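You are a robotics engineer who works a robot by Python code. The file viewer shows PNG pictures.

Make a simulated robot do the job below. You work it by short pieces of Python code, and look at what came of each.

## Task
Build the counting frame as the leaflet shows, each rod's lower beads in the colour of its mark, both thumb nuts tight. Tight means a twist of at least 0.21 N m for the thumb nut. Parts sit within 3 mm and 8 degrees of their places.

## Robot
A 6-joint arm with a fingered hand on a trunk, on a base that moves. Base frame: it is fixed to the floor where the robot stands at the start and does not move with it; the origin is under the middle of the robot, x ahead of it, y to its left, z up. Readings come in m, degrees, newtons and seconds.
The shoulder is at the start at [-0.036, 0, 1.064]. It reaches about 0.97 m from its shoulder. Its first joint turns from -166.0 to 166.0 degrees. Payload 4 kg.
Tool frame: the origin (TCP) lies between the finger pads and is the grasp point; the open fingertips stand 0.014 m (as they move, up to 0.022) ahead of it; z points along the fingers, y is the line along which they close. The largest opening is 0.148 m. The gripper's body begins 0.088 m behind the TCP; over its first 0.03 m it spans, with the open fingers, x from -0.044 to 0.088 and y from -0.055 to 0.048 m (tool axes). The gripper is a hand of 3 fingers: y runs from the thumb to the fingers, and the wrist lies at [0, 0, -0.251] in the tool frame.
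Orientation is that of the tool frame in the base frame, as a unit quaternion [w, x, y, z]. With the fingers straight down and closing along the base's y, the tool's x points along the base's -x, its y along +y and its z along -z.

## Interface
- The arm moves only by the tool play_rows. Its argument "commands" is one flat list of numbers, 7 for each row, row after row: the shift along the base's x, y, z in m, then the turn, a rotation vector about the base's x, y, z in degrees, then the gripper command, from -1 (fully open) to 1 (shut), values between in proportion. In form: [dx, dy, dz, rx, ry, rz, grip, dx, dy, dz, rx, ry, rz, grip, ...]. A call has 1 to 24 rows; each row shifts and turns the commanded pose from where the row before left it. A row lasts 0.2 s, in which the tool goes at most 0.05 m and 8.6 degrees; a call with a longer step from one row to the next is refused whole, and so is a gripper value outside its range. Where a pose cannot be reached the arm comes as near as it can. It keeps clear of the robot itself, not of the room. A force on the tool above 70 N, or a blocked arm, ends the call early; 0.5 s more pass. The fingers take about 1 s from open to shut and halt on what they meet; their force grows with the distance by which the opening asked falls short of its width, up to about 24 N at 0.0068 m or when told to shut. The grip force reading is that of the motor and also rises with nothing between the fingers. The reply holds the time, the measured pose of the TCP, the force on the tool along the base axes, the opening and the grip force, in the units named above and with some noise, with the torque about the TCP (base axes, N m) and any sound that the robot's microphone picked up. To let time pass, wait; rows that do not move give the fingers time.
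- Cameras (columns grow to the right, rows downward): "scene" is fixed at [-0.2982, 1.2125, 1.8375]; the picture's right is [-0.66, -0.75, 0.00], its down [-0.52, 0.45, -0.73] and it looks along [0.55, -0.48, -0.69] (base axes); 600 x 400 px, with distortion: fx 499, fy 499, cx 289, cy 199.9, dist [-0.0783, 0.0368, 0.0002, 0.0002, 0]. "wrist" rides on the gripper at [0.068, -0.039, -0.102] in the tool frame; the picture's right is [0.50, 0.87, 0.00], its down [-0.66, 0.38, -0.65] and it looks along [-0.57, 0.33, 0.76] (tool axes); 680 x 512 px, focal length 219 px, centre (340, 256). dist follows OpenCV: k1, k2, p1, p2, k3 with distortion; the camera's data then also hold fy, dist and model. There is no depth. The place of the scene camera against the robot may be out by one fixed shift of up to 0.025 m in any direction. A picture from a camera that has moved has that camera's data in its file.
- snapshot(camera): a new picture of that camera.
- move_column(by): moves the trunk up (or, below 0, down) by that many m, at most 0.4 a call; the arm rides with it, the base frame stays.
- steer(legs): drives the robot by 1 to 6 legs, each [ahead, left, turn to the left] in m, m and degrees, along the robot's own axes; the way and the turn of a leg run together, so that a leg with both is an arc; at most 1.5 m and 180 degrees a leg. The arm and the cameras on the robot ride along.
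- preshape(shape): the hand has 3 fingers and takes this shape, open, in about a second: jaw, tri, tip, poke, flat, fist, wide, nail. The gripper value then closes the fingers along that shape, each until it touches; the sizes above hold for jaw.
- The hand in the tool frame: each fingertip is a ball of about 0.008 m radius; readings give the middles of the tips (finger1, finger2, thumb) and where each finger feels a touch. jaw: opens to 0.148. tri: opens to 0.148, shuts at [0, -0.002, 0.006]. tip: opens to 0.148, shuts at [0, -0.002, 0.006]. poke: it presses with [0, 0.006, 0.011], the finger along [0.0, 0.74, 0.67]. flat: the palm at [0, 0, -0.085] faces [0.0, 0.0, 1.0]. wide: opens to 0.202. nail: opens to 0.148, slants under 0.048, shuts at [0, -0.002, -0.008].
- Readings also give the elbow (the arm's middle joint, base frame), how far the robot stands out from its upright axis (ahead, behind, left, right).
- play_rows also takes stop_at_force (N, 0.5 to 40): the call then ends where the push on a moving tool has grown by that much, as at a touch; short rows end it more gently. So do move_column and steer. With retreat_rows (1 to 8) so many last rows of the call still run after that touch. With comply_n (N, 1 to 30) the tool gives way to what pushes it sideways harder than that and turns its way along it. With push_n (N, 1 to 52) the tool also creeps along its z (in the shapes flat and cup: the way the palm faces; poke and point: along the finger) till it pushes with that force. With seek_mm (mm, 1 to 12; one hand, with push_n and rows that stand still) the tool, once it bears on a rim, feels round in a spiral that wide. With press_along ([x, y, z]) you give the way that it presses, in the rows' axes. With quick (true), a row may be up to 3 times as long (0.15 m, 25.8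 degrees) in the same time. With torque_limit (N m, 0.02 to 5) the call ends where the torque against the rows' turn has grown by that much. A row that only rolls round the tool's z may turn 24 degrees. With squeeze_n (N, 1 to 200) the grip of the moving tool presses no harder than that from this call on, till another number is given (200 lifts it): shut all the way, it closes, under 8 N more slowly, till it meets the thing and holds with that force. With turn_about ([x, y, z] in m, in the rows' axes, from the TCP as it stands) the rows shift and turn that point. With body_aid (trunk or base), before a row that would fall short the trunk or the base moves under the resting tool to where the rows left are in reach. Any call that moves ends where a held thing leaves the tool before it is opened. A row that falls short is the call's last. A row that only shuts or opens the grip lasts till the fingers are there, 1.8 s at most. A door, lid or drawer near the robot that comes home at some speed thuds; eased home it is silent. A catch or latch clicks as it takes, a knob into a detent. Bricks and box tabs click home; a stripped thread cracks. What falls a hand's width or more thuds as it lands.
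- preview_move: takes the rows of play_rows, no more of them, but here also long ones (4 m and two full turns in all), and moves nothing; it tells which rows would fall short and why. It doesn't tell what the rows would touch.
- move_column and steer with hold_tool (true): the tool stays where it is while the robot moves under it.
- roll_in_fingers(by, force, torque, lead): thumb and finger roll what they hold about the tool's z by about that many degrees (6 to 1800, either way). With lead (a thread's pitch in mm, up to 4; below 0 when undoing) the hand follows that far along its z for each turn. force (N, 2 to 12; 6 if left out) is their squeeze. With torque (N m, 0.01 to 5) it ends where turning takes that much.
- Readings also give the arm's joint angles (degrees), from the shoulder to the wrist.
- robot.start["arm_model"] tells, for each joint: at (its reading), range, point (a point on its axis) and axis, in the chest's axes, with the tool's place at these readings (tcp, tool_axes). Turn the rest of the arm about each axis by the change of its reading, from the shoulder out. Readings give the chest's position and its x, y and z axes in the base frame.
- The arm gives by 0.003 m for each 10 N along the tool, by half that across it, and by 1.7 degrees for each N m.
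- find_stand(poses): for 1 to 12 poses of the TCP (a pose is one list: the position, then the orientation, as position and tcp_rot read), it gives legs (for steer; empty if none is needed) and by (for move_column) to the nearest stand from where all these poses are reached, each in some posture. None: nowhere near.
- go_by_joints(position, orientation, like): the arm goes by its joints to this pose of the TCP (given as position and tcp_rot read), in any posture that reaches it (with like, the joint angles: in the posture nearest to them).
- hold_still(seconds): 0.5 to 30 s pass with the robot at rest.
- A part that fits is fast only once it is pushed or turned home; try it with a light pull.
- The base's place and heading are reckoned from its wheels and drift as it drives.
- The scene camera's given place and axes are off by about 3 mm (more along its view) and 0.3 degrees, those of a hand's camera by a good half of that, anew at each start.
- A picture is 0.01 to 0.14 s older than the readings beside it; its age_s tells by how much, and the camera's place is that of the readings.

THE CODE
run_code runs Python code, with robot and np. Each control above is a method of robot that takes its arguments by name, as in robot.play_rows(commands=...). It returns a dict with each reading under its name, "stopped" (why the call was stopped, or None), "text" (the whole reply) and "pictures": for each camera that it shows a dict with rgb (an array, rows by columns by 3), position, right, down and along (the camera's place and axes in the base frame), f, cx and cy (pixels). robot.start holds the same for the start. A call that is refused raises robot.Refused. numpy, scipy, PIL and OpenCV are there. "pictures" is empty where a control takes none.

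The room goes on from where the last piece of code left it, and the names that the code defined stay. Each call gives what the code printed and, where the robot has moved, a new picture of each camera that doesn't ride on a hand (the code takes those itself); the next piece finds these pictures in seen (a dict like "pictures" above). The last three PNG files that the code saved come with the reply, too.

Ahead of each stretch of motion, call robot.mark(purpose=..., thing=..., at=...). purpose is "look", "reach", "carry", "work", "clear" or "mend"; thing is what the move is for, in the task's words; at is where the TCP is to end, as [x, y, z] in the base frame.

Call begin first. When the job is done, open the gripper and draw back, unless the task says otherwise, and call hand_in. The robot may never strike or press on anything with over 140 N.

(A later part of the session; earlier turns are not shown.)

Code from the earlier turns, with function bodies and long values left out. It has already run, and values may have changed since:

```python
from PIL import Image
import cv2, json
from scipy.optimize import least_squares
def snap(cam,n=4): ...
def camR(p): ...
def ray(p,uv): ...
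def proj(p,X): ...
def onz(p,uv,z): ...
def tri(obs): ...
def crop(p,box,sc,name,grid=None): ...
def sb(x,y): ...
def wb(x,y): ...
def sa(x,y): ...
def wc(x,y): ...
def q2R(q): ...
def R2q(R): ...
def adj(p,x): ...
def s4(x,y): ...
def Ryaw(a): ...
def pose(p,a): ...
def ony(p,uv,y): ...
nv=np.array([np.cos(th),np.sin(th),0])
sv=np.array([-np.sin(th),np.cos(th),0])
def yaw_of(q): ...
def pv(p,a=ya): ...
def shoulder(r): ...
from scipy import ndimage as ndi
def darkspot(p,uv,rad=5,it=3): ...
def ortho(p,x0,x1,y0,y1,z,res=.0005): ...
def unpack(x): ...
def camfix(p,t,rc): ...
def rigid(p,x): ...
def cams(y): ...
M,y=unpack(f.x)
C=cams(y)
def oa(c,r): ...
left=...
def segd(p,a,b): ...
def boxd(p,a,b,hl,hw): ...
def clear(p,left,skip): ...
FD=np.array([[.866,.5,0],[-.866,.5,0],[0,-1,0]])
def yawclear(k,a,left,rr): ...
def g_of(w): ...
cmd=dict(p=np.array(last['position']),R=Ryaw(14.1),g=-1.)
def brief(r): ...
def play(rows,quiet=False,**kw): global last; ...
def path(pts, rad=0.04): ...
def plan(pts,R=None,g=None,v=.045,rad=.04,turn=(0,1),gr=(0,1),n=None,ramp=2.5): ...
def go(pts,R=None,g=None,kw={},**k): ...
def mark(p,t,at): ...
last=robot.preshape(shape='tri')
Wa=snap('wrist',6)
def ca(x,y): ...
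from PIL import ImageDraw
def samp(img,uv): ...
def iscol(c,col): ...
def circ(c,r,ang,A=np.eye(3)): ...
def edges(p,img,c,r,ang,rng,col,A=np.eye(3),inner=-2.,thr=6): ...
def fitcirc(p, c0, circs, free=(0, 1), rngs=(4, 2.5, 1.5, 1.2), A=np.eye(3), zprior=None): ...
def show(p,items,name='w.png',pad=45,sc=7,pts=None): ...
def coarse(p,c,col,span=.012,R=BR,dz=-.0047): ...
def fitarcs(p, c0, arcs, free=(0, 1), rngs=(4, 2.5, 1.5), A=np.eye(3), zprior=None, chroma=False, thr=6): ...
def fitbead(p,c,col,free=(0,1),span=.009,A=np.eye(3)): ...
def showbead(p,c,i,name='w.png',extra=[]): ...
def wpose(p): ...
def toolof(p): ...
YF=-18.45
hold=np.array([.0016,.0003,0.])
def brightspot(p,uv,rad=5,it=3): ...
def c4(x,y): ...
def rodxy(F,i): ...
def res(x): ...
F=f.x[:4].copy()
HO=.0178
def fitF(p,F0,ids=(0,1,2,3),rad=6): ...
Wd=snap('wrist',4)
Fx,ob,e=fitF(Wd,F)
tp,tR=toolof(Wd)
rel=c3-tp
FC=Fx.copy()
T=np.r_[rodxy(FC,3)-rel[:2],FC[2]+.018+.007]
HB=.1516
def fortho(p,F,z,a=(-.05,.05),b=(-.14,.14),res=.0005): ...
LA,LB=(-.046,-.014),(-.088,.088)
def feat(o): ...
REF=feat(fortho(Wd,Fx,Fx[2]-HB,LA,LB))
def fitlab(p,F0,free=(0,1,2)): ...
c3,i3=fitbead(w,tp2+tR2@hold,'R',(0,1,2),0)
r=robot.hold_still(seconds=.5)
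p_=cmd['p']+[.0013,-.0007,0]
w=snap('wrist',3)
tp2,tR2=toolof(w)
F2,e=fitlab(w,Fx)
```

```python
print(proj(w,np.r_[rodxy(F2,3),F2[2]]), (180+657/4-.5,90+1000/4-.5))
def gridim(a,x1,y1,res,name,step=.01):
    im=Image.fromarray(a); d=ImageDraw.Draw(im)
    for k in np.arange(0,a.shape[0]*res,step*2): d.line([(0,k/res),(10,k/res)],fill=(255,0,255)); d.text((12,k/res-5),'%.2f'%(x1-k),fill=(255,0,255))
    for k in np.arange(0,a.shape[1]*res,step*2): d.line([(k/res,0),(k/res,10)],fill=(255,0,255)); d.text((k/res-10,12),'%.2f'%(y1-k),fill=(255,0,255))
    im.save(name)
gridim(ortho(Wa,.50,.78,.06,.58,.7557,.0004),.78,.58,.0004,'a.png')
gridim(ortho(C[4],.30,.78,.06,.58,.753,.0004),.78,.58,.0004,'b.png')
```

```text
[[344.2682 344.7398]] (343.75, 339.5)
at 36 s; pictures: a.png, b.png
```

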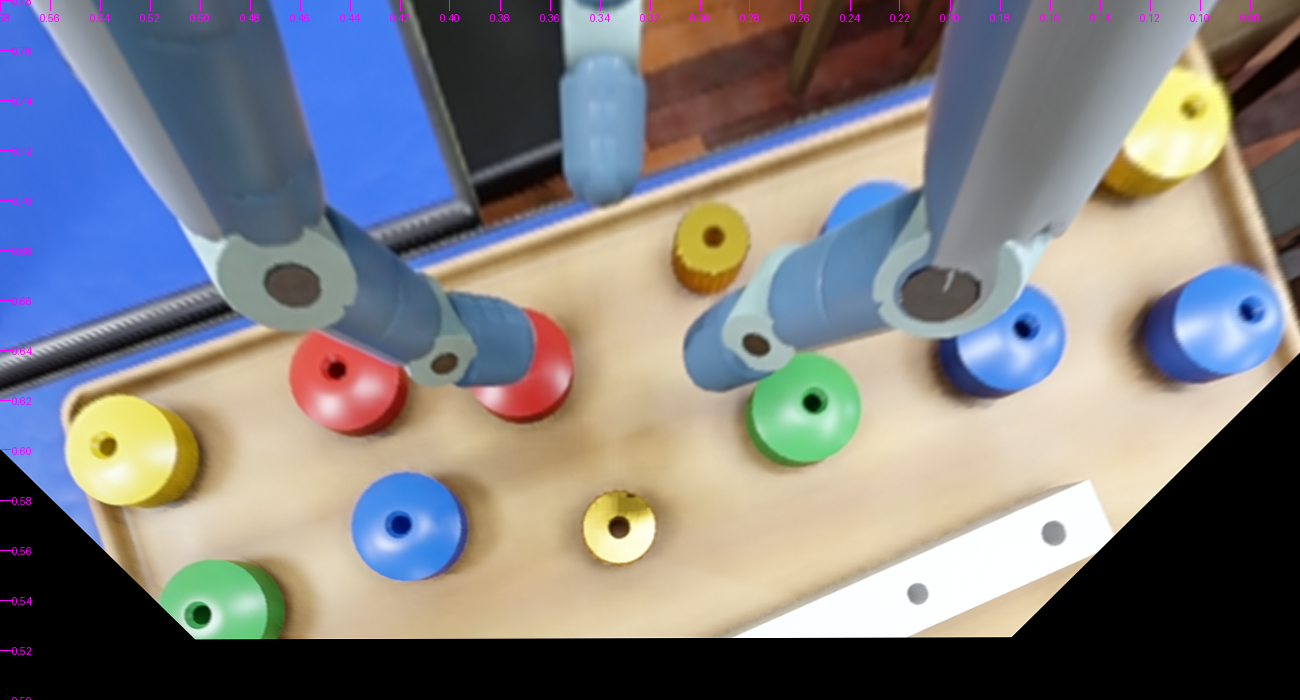

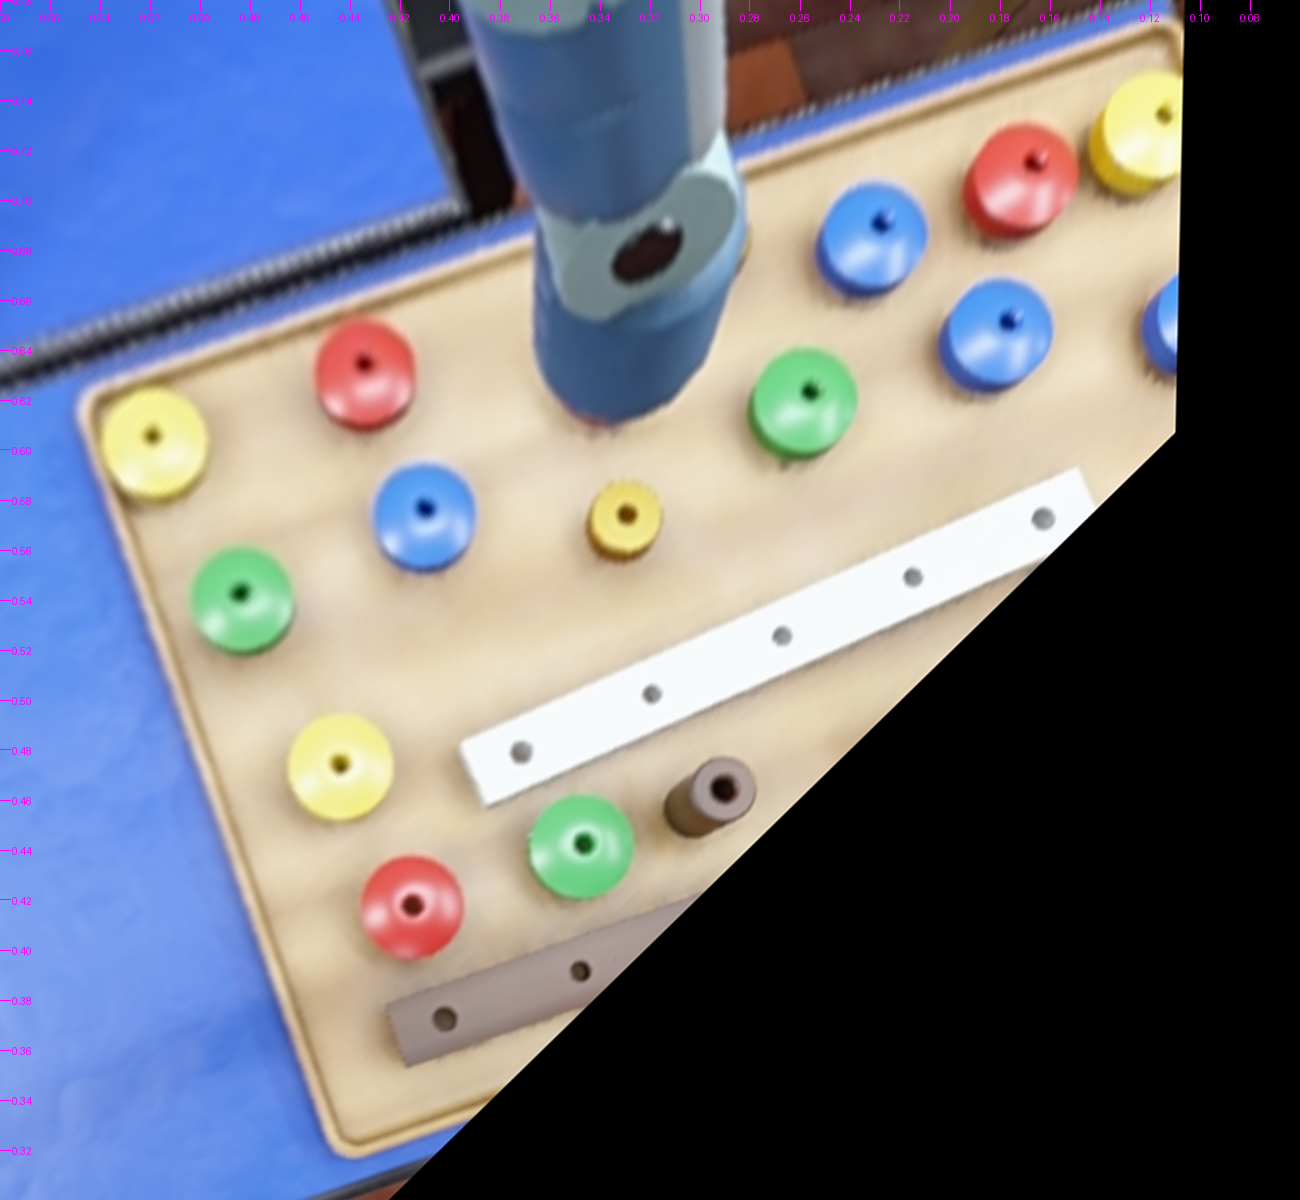

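```python
left.discard('R2')
for k,v in dict(G1=[.6131,.2628],B2=[.6398,.1865],B4=[.5683,.412],Y2=[.5963,.5168],R3=[.6246,.435],B1=[.646,.106]).items(): M[k][:2]=v
RN=(.4445,.7635); RS=(-.141,.3195)
def clear(p,left,skip):
    o={}
    for k in left:
        if k==skip: continue
        if k=='W': o[k]=boxd(p,M['W1'][:2],M['W5'][:2],.130,.013)
        elif k=='T': o[k]=boxd(p,M['T1'][:2],M['T5'][:2],.130,.013)
        else: o[k]=np.linalg.norm(p-M[k][:2])-{'L':.025,'S':.017,'N':.0135}.get(k[0],.020)
    for k in('P1','P2'): o[k]=np.linalg.norm(p-M[k][:2])-.003
    n_,s_=p@nv[:2],p@sv[:2]; o['rim']=min(n_-RN[0],RN[1]-n_,s_-RS[0],RS[1]-s_)+.0005
    k=min(o,key=o.get); return o[k]-.008,k
L=set(left)
for k in ['R3','R4','R1','B4','B2','B3','B1','G2','G1','G4','G3','L2','L1','W','Y3','Y2','Y1','S2','S1','T','N2','N1']:
    if k not in'WT':
        rr={'L':(.02,.026),'S':(.02,.025),'N':(.022,.027)}.get(k[0],(.028,.0315))
        v=[(yawclear(k,a,L,rr),a) for a in range(-80,41,2)]; b=max(v)
        print(k,'best',b[1],round(b[0][0]*1000,1),b[0][1],'|',' '.join(f"{a}:{c_[0]*1000:.0f}{c_[1]}" for c_,a in v[::5]))
    L.remove(k)
```

```text
R3 best 36 3.5 rim | -80:3B4 -70:1B4 -60:2B4 -50:0rim -40:-3rim -30:-5rim -20:-6rim -10:-7rim 0:-6rim 10:-4rim 20:-2rim 30:1rim 40:3B4
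R4 best -20 3.8 T | -80:-7T -70:-8T -60:-7T -50:-6T -40:-3T -30:-0T -20:4T -10:2Y3 0:2Y3 10:-1T 20:-4T 30:-6T 40:-7T
R1 best -60 7.5 B3 | -80:-2Y1 -70:3Y1 -60:7B3 -50:5B3 -40:3B3 -30:4B3 -20:4rim -10:3Y1 0:-1Y1 10:-4Y1 20:-6Y1 30:-5Y1 40:-2Y1
B4 best 32 34.1 N2 | -80:31G2 -70:26G2 -60:22G2 -50:19G2 -40:17G2 -30:17G2 -20:19G2 -10:22G2 0:26G2 10:28N2 20:30N2 30:33N2 40:31G2
B2 best -32 21.9 G1 | -80:6B3 -70:9B3 -60:14B3 -50:19B3 -40:21G1 -30:22B3 -20:17B3 -10:12B3 0:7B3 10:4B3 20:3B3 30:3B3 40:6B3
B3 best 32 15.3 N1 | -80:12N1 -70:9N1 -60:8N1 -50:9N1 -40:11rim -30:9rim -20:7rim -10:7rim 0:7rim 10:9rim 20:11rim 30:15G1 40:12N1
B1 best -42 10.7 rim | -80:-3rim -70:-0rim -60:3rim -50:7rim -40:10rim -30:6rim -20:2rim -10:-1rim 0:-3rim 10:-4rim 20:-5rim 30:-4rim 40:-3rim
G2 best 18 11.8 rim | -80:3rim -70:0rim -60:-2rim -50:-3rim -40:-4rim -30:-3rim -20:-1rim -10:1rim 0:4rim 10:8rim 20:12rim 30:7rim 40:3rim
G1 best -40 30.0 N1 | -80:28W -70:27W -60:27W -50:28W -40:30N1 -30:26N1 -20:22N1 -10:20N1 0:19N1 10:20N1 20:23N1 30:27N1 40:28W
G4 best -62 4.9 S1 | -80:5P2 -70:4S1 -60:5T -50:-1T -40:-4T -30:-4T -20:-2T -10:-3P2 0:-6P2 10:-7P2 20:-4P2 30:0P2 40:5P2
G3 best -42 -3.5 W | -80:-7T -70:-7T -60:-7T -50:-5T -40:-4W -30:-7W -20:-9W -10:-10W 0:-9W 10:-8W 20:-7S2 30:-6S2 40:-7T
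L2 best -56 17.4 rim | -80:11rim -70:13rim -60:16rim -50:15L1 -40:12L1 -30:9L1 -20:7L1 -10:7L1 0:7L1 10:9L1 20:10rim 30:10rim 40:11rim
L1 best -42 22.3 rim | -80:11rim -70:13rim -60:16rim -50:19rim -40:22rim -30:18rim -20:15rim -10:13rim 0:11rim 10:10rim 20:10rim 30:10rim 40:11rim
Y3 best 18 26.9 rim | -80:18rim -70:15rim -60:13rim -50:12rim -40:11rim -30:12rim -20:14rim -10:16rim 0:19rim 10:23rim 20:27rim 30:22rim 40:18rim
Y2 best 18 -2.4 rim | -80:-11rim -70:-14rim -60:-16rim -50:-17rim -40:-18rim -30:-17rim -20:-16rim -10:-13rim 0:-10rim 10:-6rim 20:-3rim 30:-7rim 40:-11rim
Y1 best -42 6.2 rim | -80:-6rim -70:-4rim -60:-1rim -50:3rim -40:6rim -30:2rim -20:-2rim -10:-5rim 0:-7rim 10:-8rim 20:-8rim 30:-8rim 40:-6rim
S2 best -10 11.9 T | -80:0T -70:-0T -60:0T -50:1T -40:3T -30:6T -20:9T -10:12T 0:8T 10:5T 20:3T 30:1T 40:0T
S1 best -12 11.3 T | -80:-1T -70:-1T -60:-1T -50:0T -40:2T -30:5T -20:8T -10:11T 0:7T 10:4T 20:2T 30:0T 40:-1T
N2 best 12 81.3 N1 | -80:70N1 -70:68N1 -60:66N1 -50:65N1 -40:65N1 -30:67N1 -20:69N1 -10:72N1 0:76N1 10:80N1 20:78N1 30:74N1 40:70N1
N1 best -72 5.9 rim | -80:3rim -70:6rim -60:2rim -50:-1rim -40:-4rim -30:-6rim -20:-7rim -10:-7rim 0:-7rim 10:-5rim 20:-3rim 30:-1rim 40:3rim
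at 36 s; pictures: none, as the robot has not moved
```

```python
NAME={'R':'red bead','B':'blue bead','G':'green bead','Y':'yellow bead','L':'long sleeve','S':'short sleeve','N':'thumb nut','W':'white beam','T':'top rail'}
VC=np.array([.0014,-.0005,0.])  # where the camera sees the fingers' middle
ZBC=.774; WB=.047
ZSAFE=FC[2]+HO+.032
def letgo(thing,w=WB):
    mark('clear',thing,[cmd['p'][0],cmd['p'][1],ZSAFE])
    return play([0,0,0,0,0,0,g_of(w)],quiet=True)
def reach(k,yaw,w=WB,h=None,up=True,R=None,zvia=.875):
    T=np.r_[M[k][:2],h if h else ZBC+.024]; p_=cmd['p']
    mark('reach',NAME[k[0]],np.r_[T[:2],ZBC])
    d=T-p_; d[2]=0; u=d/np.linalg.norm(d)
    pts=[np.r_[p_[:2],ZSAFE+.03], np.r_[(p_+u*min(.28,np.linalg.norm(d)*.62))[:2],ZSAFE+.012], np.r_[T[:2],max(zvia,T[2]+.06)], T]
    Q=np.cumsum([np.linalg.norm(a-b) for a,b in zip([p_]+pts,pts)]); t0=Q[0]/Q[-1]+.03
    go(pts,yaw if R is None else R,g_of(w),rad=.04,v=.049,turn=(t0,.92),gr=(t0,t0+.2),kw=dict(quiet=True)); brief(last)
def seebead(k,name='a.png'):
    w=snap('wrist',3); tp,tR=toolof(w); off=cmd['p']-tp
    c,i=fitbead(w,np.r_[M[k][:2],ZBC]-off,k[0]); c3,i3=fitbead(w,c,k[0],(0,1,2),0)
    print(k,'seen',c+off,'map',M[k][:2],i['n'],i['med'],'free',c3+off,i3['n'],'tips r',[round(float(np.hypot(*t[:2])),4) for t in last['fingertips']])
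    showbead(w,c,i,name); M[k][:2]=(c+off)[:2]
    return c+off,i,w
letgo('red bead')
reach('R3',36); c,i,w=seebead('R3')
```

```text
t 41.7 p [0.6212, 0.4345, 0.7987] yaw 36.1 F [0.6, 0.3, -0.9] M [0.0, 0.02, 0.0] w 0.0477 gf 0.1 dp [-0.0034 -0.0005  0.0007] stop: None
   joints allow a turn about the tool's z of: [290.0, -50.0]
R3 seen [0.6264 0.4335 0.774 ] map [0.6246 0.435 ] 64 0.4 free [0.6267 0.4348 0.7715] 97 tips r [0.0315, 0.0316, 0.031]
at 42 s; pictures: scene, a.png
```

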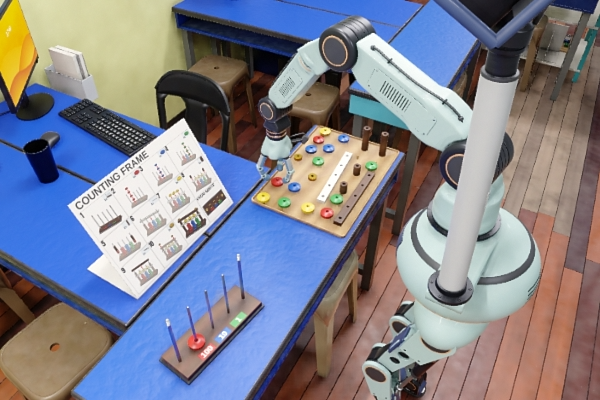

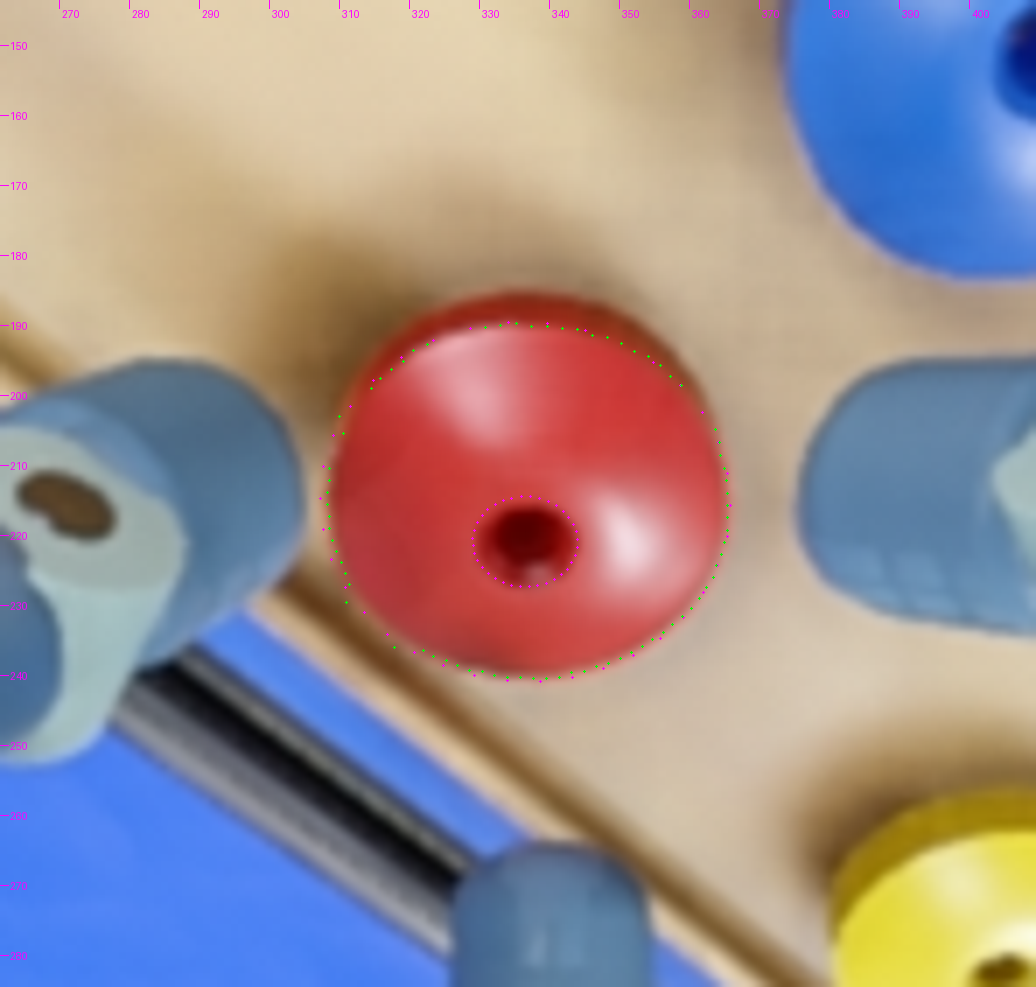

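```python
ZBR=.7733
def seebead(k,name='a.png'):
    w=snap('wrist',3); tp,tR=toolof(w); off=cmd['p']-tp
    z0=tp[2]+ZBR-last['position'][2]
    c,i=fitbead(w,np.r_[(M[k]-off)[:2],z0],k[0]); c3,i=fitbead(w,c,k[0],(0,1,2),0)
    if abs(c3[2]-z0)<.004 and i['n']>50: c=.7*c3+.3*c
    print(k,'seen',c+off,'map',M[k][:2],'n',i['n'],i['med'],'dz free',round(c3[2]-z0,4),'tips r',[round(float(np.hypot(*t[:2])),4) for t in last['fingertips']])
    showbead(w,c,i,name); M[k][:2]=(c+off)[:2]
    return c+off,i,w
def inhand(col,name='b.png'):
    w=snap('wrist',3); tp,tR=toolof(w)
    c,i=fitbead(w,tp+tR@(VC+[0,0,-.0012]),col,(0,1),.004); c3,i3=fitbead(w,c,col,(0,1,2),0)
    h=tR.T@(c-tp); print('in hand',h,i['n'],i['med'],'free',tR.T@(c3-tp),i3['n']); showbead(w,c,i,name)
    return h,w
def grip(k,c,extra=(0,0,0)):
    T=c-cmd['R']@VC+[0,0,.0012]+np.array(extra); p_=cmd['p']
    go([np.r_[T[:2],p_[2]-.007],T],v=.012,rad=.005,ramp=1.5,kw=dict(stop_at_force=5,quiet=True))
    if last['stopped']:
        brief(last)
        if last['position'][2]>ZBR+.0035: return False
    play([0,0,0,0,0,0,1],squeeze_n=12); left.discard(k)
    return .033<last['width']<.040
def carry(thing,i,hold,hz=.066,R=None,up=.09):
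    R=Ryaw(YF) if R is None else R
    T=np.r_[rodxy(FC,i)-(R@hold)[:2],FC[2]+hz]; p_=cmd['p']
    mark('carry',thing,T)
    d=T-p_; d[2]=0; L_=np.linalg.norm(d); u=d/L_
    via=np.r_[(T-u*min(.30,L_*.7))[:2],max(T[2],ZSAFE+.02)]
    pts=[p_+[0,0,up],via,np.r_[(T-u*.02)[:2],max(T[2],ZSAFE+.02)],T] if abs(T[2]-ZSAFE-.02)>.006 else [p_+[0,0,up],via,T]
    go(pts,R,rad=.05,v=.049,turn=(.1,.92),kw=dict(quiet=True)); brief(last)
def seeF(ids=(0,1,2,3)):
    global FC
    w=snap('wrist',3); tp,tR=toolof(w); F0=FC.copy(); F0[:3]-=cmd['p']-tp
    Fx,ob,e=fitF(w,F0,ids); Fl,el=fitlab(w,Fx); Fn=Fx.copy(); Fn[:3]+=cmd['p']-tp
    print('FC',Fn[:3],'change',Fn[:3]-FC[:3],'tips',list(ob),round(e,1),'labels',Fl[:3]-Fx[:3],round(el,2),'zaxis',tR[:,2]); FC=Fn
    return w,tp,tR
c,i,w=seebead('R3')
if grip('R3',c):
    hold,_=inhand('R'); carry('red bead',3,hold); w,tp,tR=seeF(); hold,_=inhand('R','c.png')
```

```text
R3 seen [0.6266 0.4346 0.7718] map [0.6264 0.4335] n 97 0.16 dz free -0.0011 tips r [0.0315, 0.0316, 0.031]
t 44.7 p [0.6257, 0.4357, 0.773] yaw 36.0 F [0.0, 0.2, 0.1] M [0.0, 0.03, -0.03] w 0.036 gf 8.1 dp [-0.0017 -0.0002 -0.    ] stop: None
   mean force: [0.07, -0.13, 0.22] | touch: [[0.0187, 0.0095, 0.0047], [-0.0164, 0.01, 0.0052], [0.0018, -0.0184, 0.0049]] | joints allow a turn about the tool's z of: [290.0, -50.0]
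in hand [ 0.0012 -0.0006 -0.0012] 71 0.17 free [ 0.0013 -0.0007 -0.0015] 71
t 48.8 p [0.2991, 0.9577, 0.9917] yaw -18.3 F [0.1, 0.5, -0.8] M [0.01, -0.02, 0.02] w 0.0368 gf 11.8 dp [-0.0036 -0.0013  0.0001] stop: None
   touch: [[0.0182, 0.0089, 0.0051], [-0.0162, 0.0092, 0.0054], [0.0013, -0.0193, 0.0049]] | joints allow a turn about the tool's z of: [170.0, -170.0]
FC [0.3148 0.9032 0.9252] change [ 0.0026 -0.0017 -0.0004] tips [0, 1, 2, 3] 1.0 labels [-0.0002  0.0002 -0.0002] 0.19 zaxis [-0.0014 -0.001  -0.9999]
in hand [ 0.001  -0.0006 -0.0012] 70 0.22 free [ 0.0012 -0.0008 -0.0016] 68
at 49 s; pictures: scene, a.png, b.png, c.png
```

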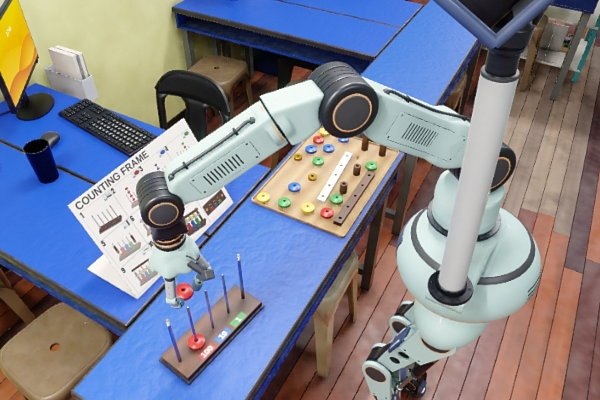

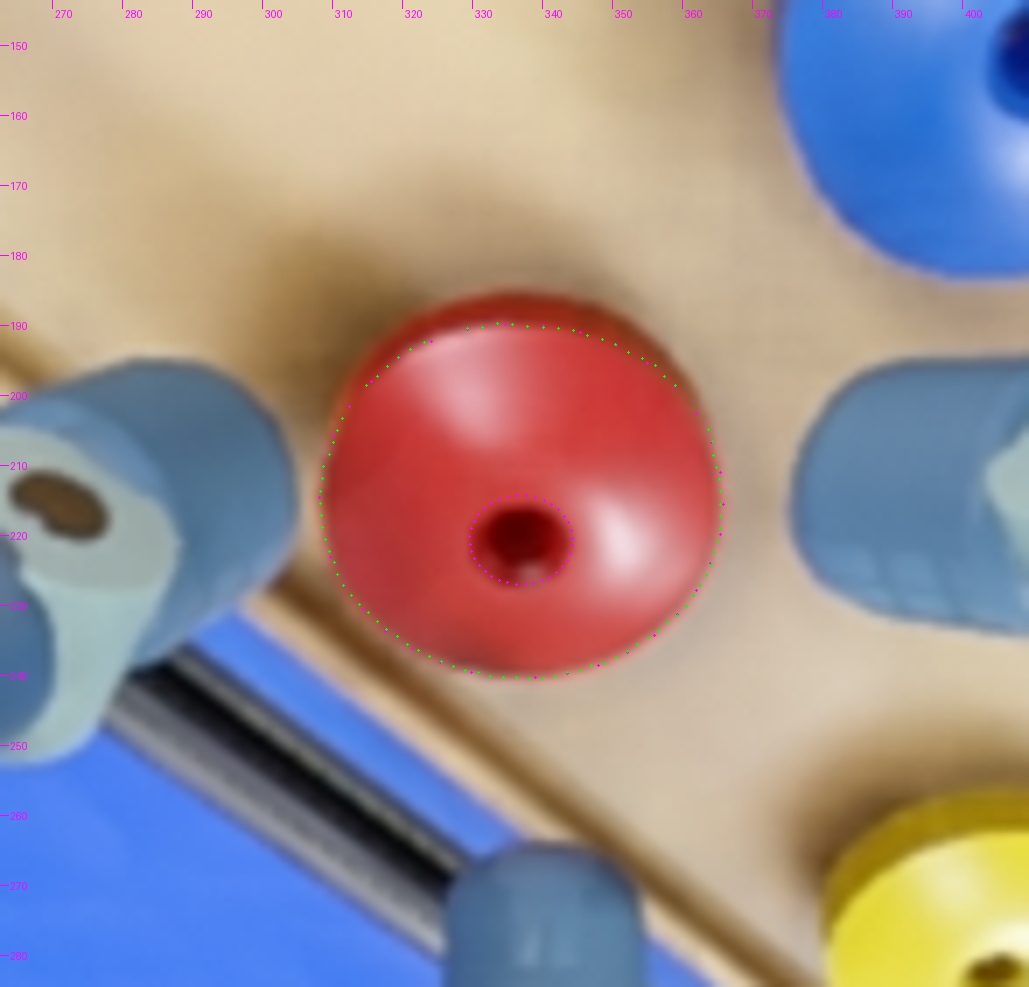

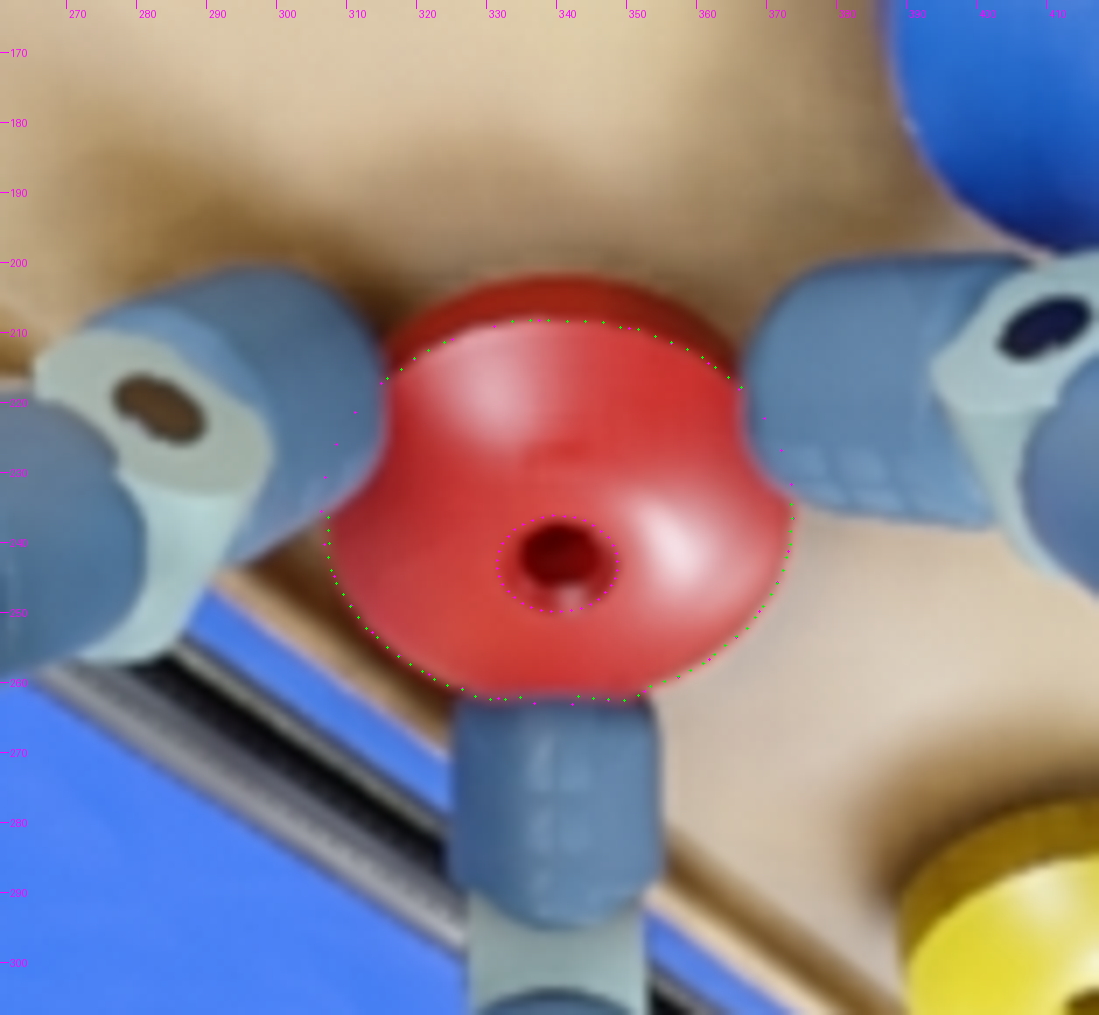

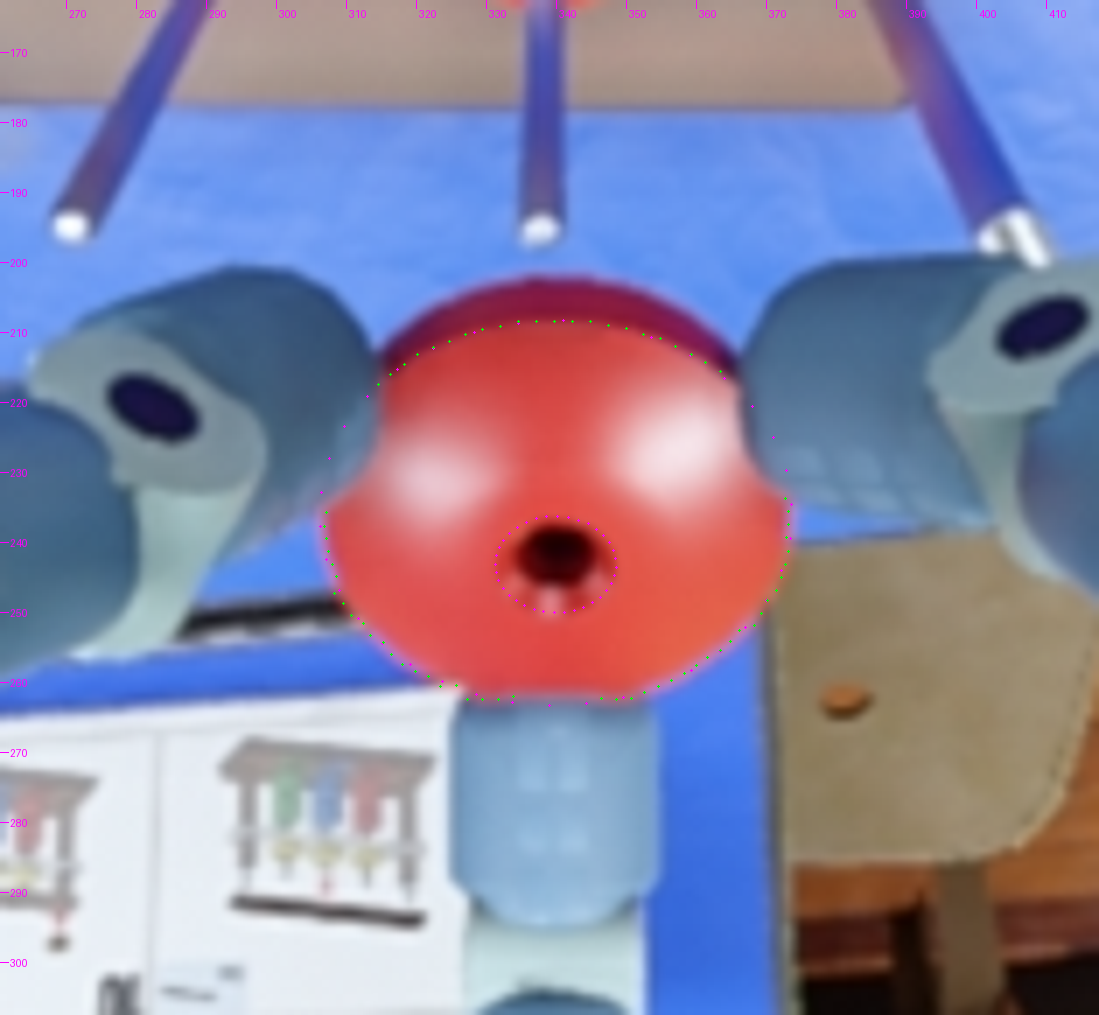

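```python
def seeL(tag=''):
    global FC
    w=snap('wrist',3); tp,tR=toolof(w); F0=FC.copy(); F0[:3]-=cmd['p']-tp
    Fl,el=fitlab(w,F0); Fn=Fl.copy(); Fn[:3]+=cmd['p']-tp
    print(tag,'labels FC change',Fn[:3]-FC[:3],round(el,2),'zaxis',tR[:,2]); return Fn,el,w
def thread(thing,i,hold,depth,bottom=.018,fmax=6):
    global FC
    T=np.r_[rodxy(FC,i)-(cmd['R']@hold)[:2],FC[2]+bottom+hold[2]+.008]
    mark('work',thing,[T[0],T[1],FC[2]-depth])
    go([T+[0,0,.018],T],v=.025,rad=.012,ramp=1.5,kw=dict(quiet=True))
    Fn,el,w=seeL('entry')
    if el<.35 and np.linalg.norm(Fn[:2]-FC[:2])<.004: FC[:2]=.3*FC[:2]+.7*Fn[:2]
    T=np.r_[rodxy(FC,i)-(cmd['R']@hold)[:2],T[2]-.005]; End=np.r_[T[:2],FC[2]-depth]
    go([T,End],v=.015,rad=.002,ramp=1,kw=dict(stop_at_force=fmax,quiet=True))
    if last['stopped']: cmd['p']=np.r_[T[:2],last['position'][2]+.0005]
    brief(last); return not last['stopped']
ok=thread('red bead',3,hold,.063)
Fn,el,w=seeL('end'); crop(w,(180,90,500,400),3,'a.png',10)
```

```text
entry labels FC change [-0.0011  0.0023  0.0006] 0.2 zaxis [-0.0011  0.0014 -1.    ]
t 53.7 p [0.3016, 0.9575, 0.8634] yaw -18.3 F [0.3, 0.0, -0.8] M [-0.01, 0.03, -0.03] w 0.037 gf 11.8 dp [-0.0029 -0.0015  0.0012] stop: None
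   touch: [[0.0191, 0.0083, 0.0043], [-0.0143, 0.0085, 0.0051], [0.0003, -0.0195, 0.005]] | joints allow a turn about the tool's z of: [170.0, -170.0]
end labels FC change [-0.0005 -0.0009  0.0003] 0.25 zaxis [-0.0007  0.0016 -1.    ]
at 54 s; pictures: scene, a.png
```

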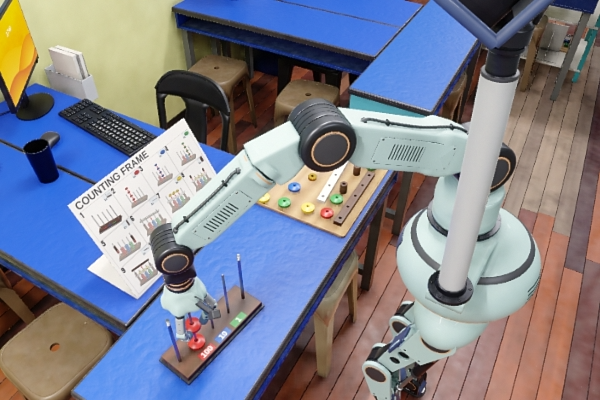

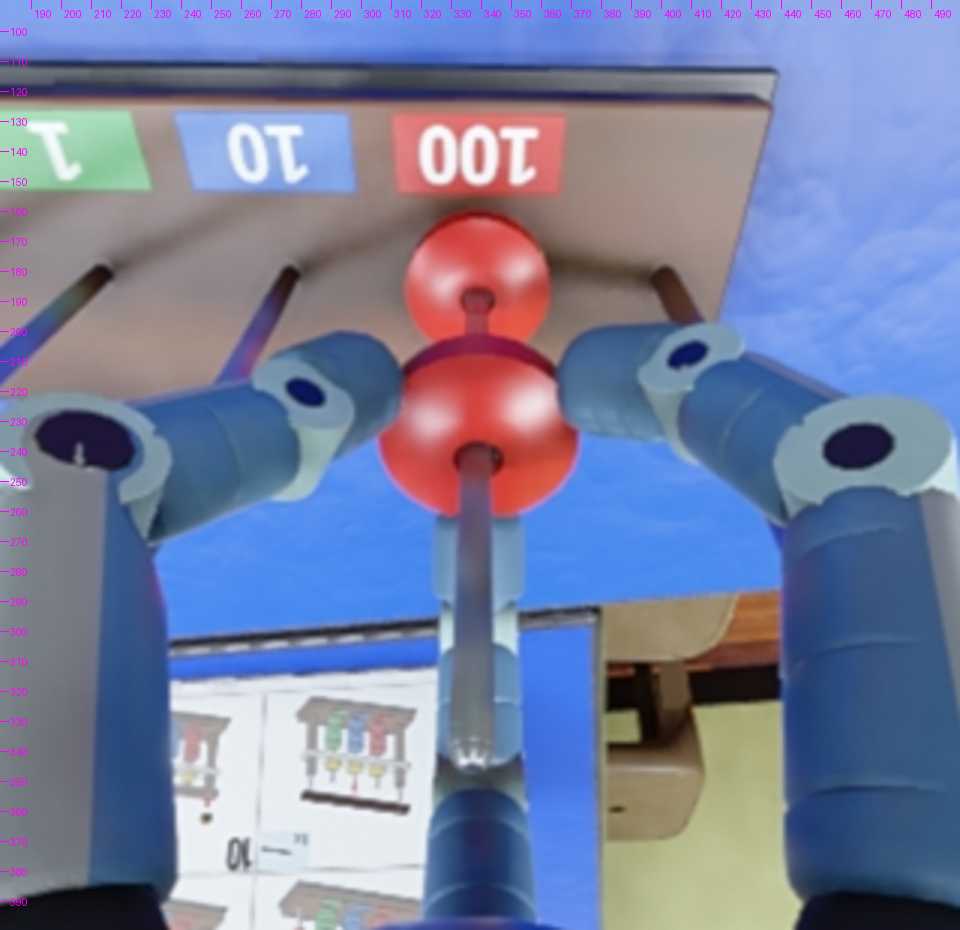

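```python
letgo('red bead')
reach('R4',-18); c,i,w=seebead('R4')
Image.fromarray(w['rgb']).resize((1360,1024),Image.BICUBIC).save('w.png')
def foot(w,c,R,rr,name='b.png',z=.767,half=.07):
    # top view round c with the planned fingertips drawn in
    tp,tR=toolof(w); cc=c-(cmd['p']-tp); zz=cc[2]-(ZBC-z); res=.0002
    im=Image.fromarray(ortho(w,cc[0]-half,cc[0]+half,cc[1]-half,cc[1]+half,zz,res)); d=ImageDraw.Draw(im)
    for f_ in FD:
        q=(R@f_)[:2]*rr; u,v=(half-q[1])/res,(half-q[0])/res; d.ellipse([u-40,v-40,u+40,v+40],outline=(255,0,255),width=2)
    im.save(name)
foot(w,c,cmd['R'],.0315)
```

```text
t 59.0 p [0.4144, 0.4139, 0.7964] yaw -17.9 F [0.1, 0.1, 0.1] M [0.0, 0.02, 0.02] w 0.0478 gf 0.1 dp [-0.0019 -0.0015 -0.0016] stop: None
   joints allow a turn about the tool's z of: [250.0, -110.0]
R4 seen [0.4194 0.4177 0.7745] map [0.4163 0.4154] n 95 0.1 dz free -0.0005 tips r [0.0321, 0.0311, 0.0313]
at 59 s; pictures: scene, a.png, w.png, b.png
```

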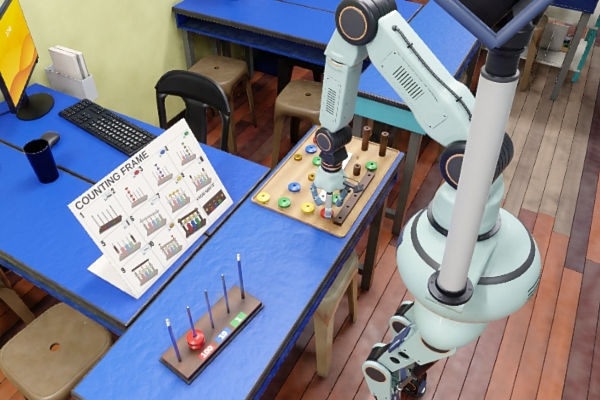

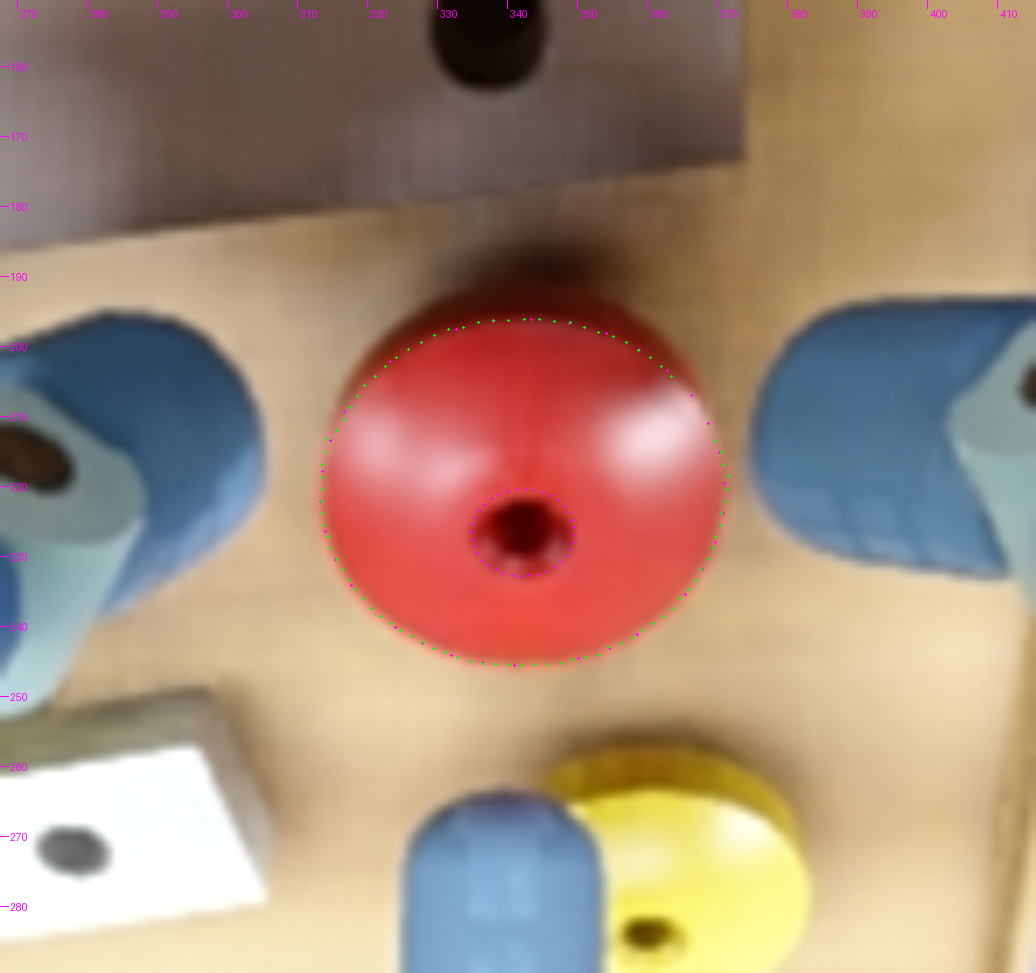

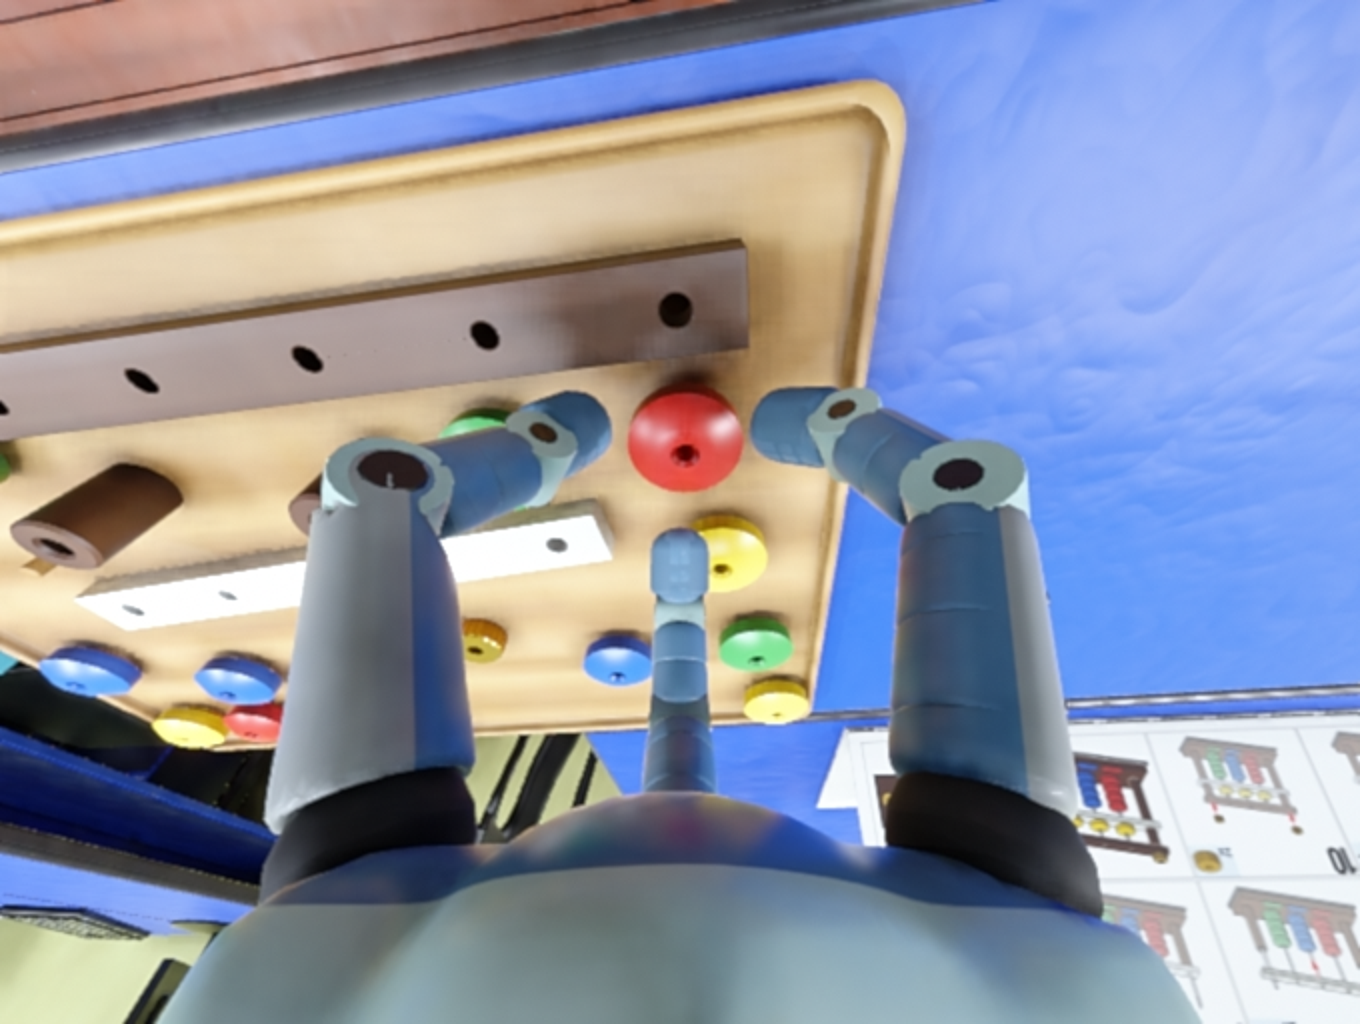

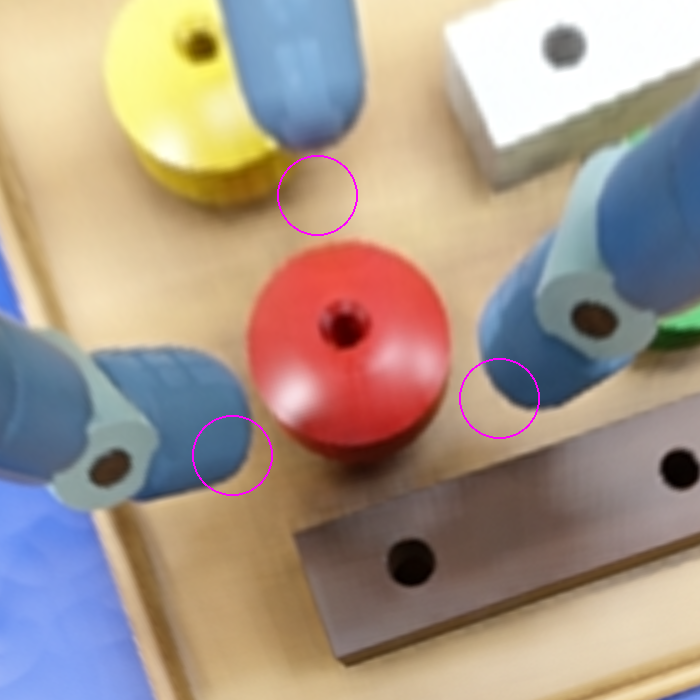

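```python
WT1=w; WT1off=cmd['p']-toolof(w)[0]
def carry(thing,i,hold,bottom=.018,gap=.011,R=None,up=.09,zmin=None):
    R=Ryaw(YF) if R is None else R
    top=FC[2]+(HO if i in(0,4) else 0)
    T=np.r_[rodxy(FC,i)-(R@hold)[:2],top+max(bottom+hold[2],0)+gap]; p_=cmd['p']
    mark('carry',thing,T)
    d=T-p_; d[2]=0; L_=np.linalg.norm(d); u=d/L_
    zc=max(FC[2]+HO+max(bottom+hold[2],.015)+.028,T[2]+.03)
    via=np.r_[(T-u*min(.26,L_*.6))[:2],zc]
    go([p_+[0,0,up],via,np.r_[T[:2],zc+.004],T],R,rad=.05,v=.049,turn=(.1,.88),ramp=3,kw=dict(quiet=True)); brief(last)
def thread(thing,i,hold,depth,fmax=6):
    global FC
    Fn,el,w=seeL('entry')
    if not(el<.4 and np.linalg.norm(Fn[:3]-FC[:3])<.007): crop(w,(180,70,500,300),4,'c.png',10); print('doubt'); return False
    FC=Fn
    T=np.r_[rodxy(FC,i)-(cmd['R']@hold)[:2],cmd['p'][2]-.004]; End=np.r_[T[:2],FC[2]-depth]
    mark('work',thing,End)
    go([T],n=1,kw=dict(quiet=True)) if False else None
    rows=np.vstack([np.r_[T-cmd['p'],0,0,0,cmd['g']]]+[np.r_[(End-T)/8,0,0,0,cmd['g']]]*8)
    play(rows,stop_at_force=fmax,quiet=True)
    if last['stopped']: cmd['p']=np.r_[T[:2],last['position'][2]+.0005]
    brief(last); w=snap('wrist',2); crop(w,(180,90,500,400),3,'c.png',10); return not last['stopped']
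def place(k,c,i,depth,extra=(0,0,0)):
    global hold
    if not grip(k,c,extra): return False
    hold,_=inhand(k[0]); carry(NAME[k[0]],i,hold)
    if not .033<last['width']<.040: return False
    return thread(NAME[k[0]],i,hold,depth)
ok=place('R4',c,3,.063)
```

```text
t 61.4 p [0.418, 0.4166, 0.7758] yaw -17.9 F [0.0, -0.1, 0.4] M [-0.03, -0.01, -0.02] w 0.0364 gf 8.3 dp [-0.0029 -0.0012  0.0001] stop: None
   mean force: [0.02, -0.09, 0.61] | touch: [[0.0174, 0.0099, 0.0074], [-0.017, 0.0095, 0.0079], [-0.001, -0.019, 0.0088]] | joints allow a turn about the tool's z of: [260.0, -110.0]
in hand [ 0.0046 -0.0015 -0.0012] 33 0.41 free [0.0009 0.0005 0.0031] 76
t 62.5 p [0.4195, 0.416, 0.7984] yaw -17.9 F [0.8, -0.6, 0.0] M [0.01, 0.01, 0.02] w 0.0178 gf 0.1 dp [0. 0. 0.] stop: stopped in row 3: the held thing left the tool; the commanded pose is now the measured one
   joints allow a turn about the tool's z of: [250.0, -110.0] | stopped in row 3: the held thing left the tool; the commanded pose is now the measured one
at 62 s; pictures: scene, b.png
```

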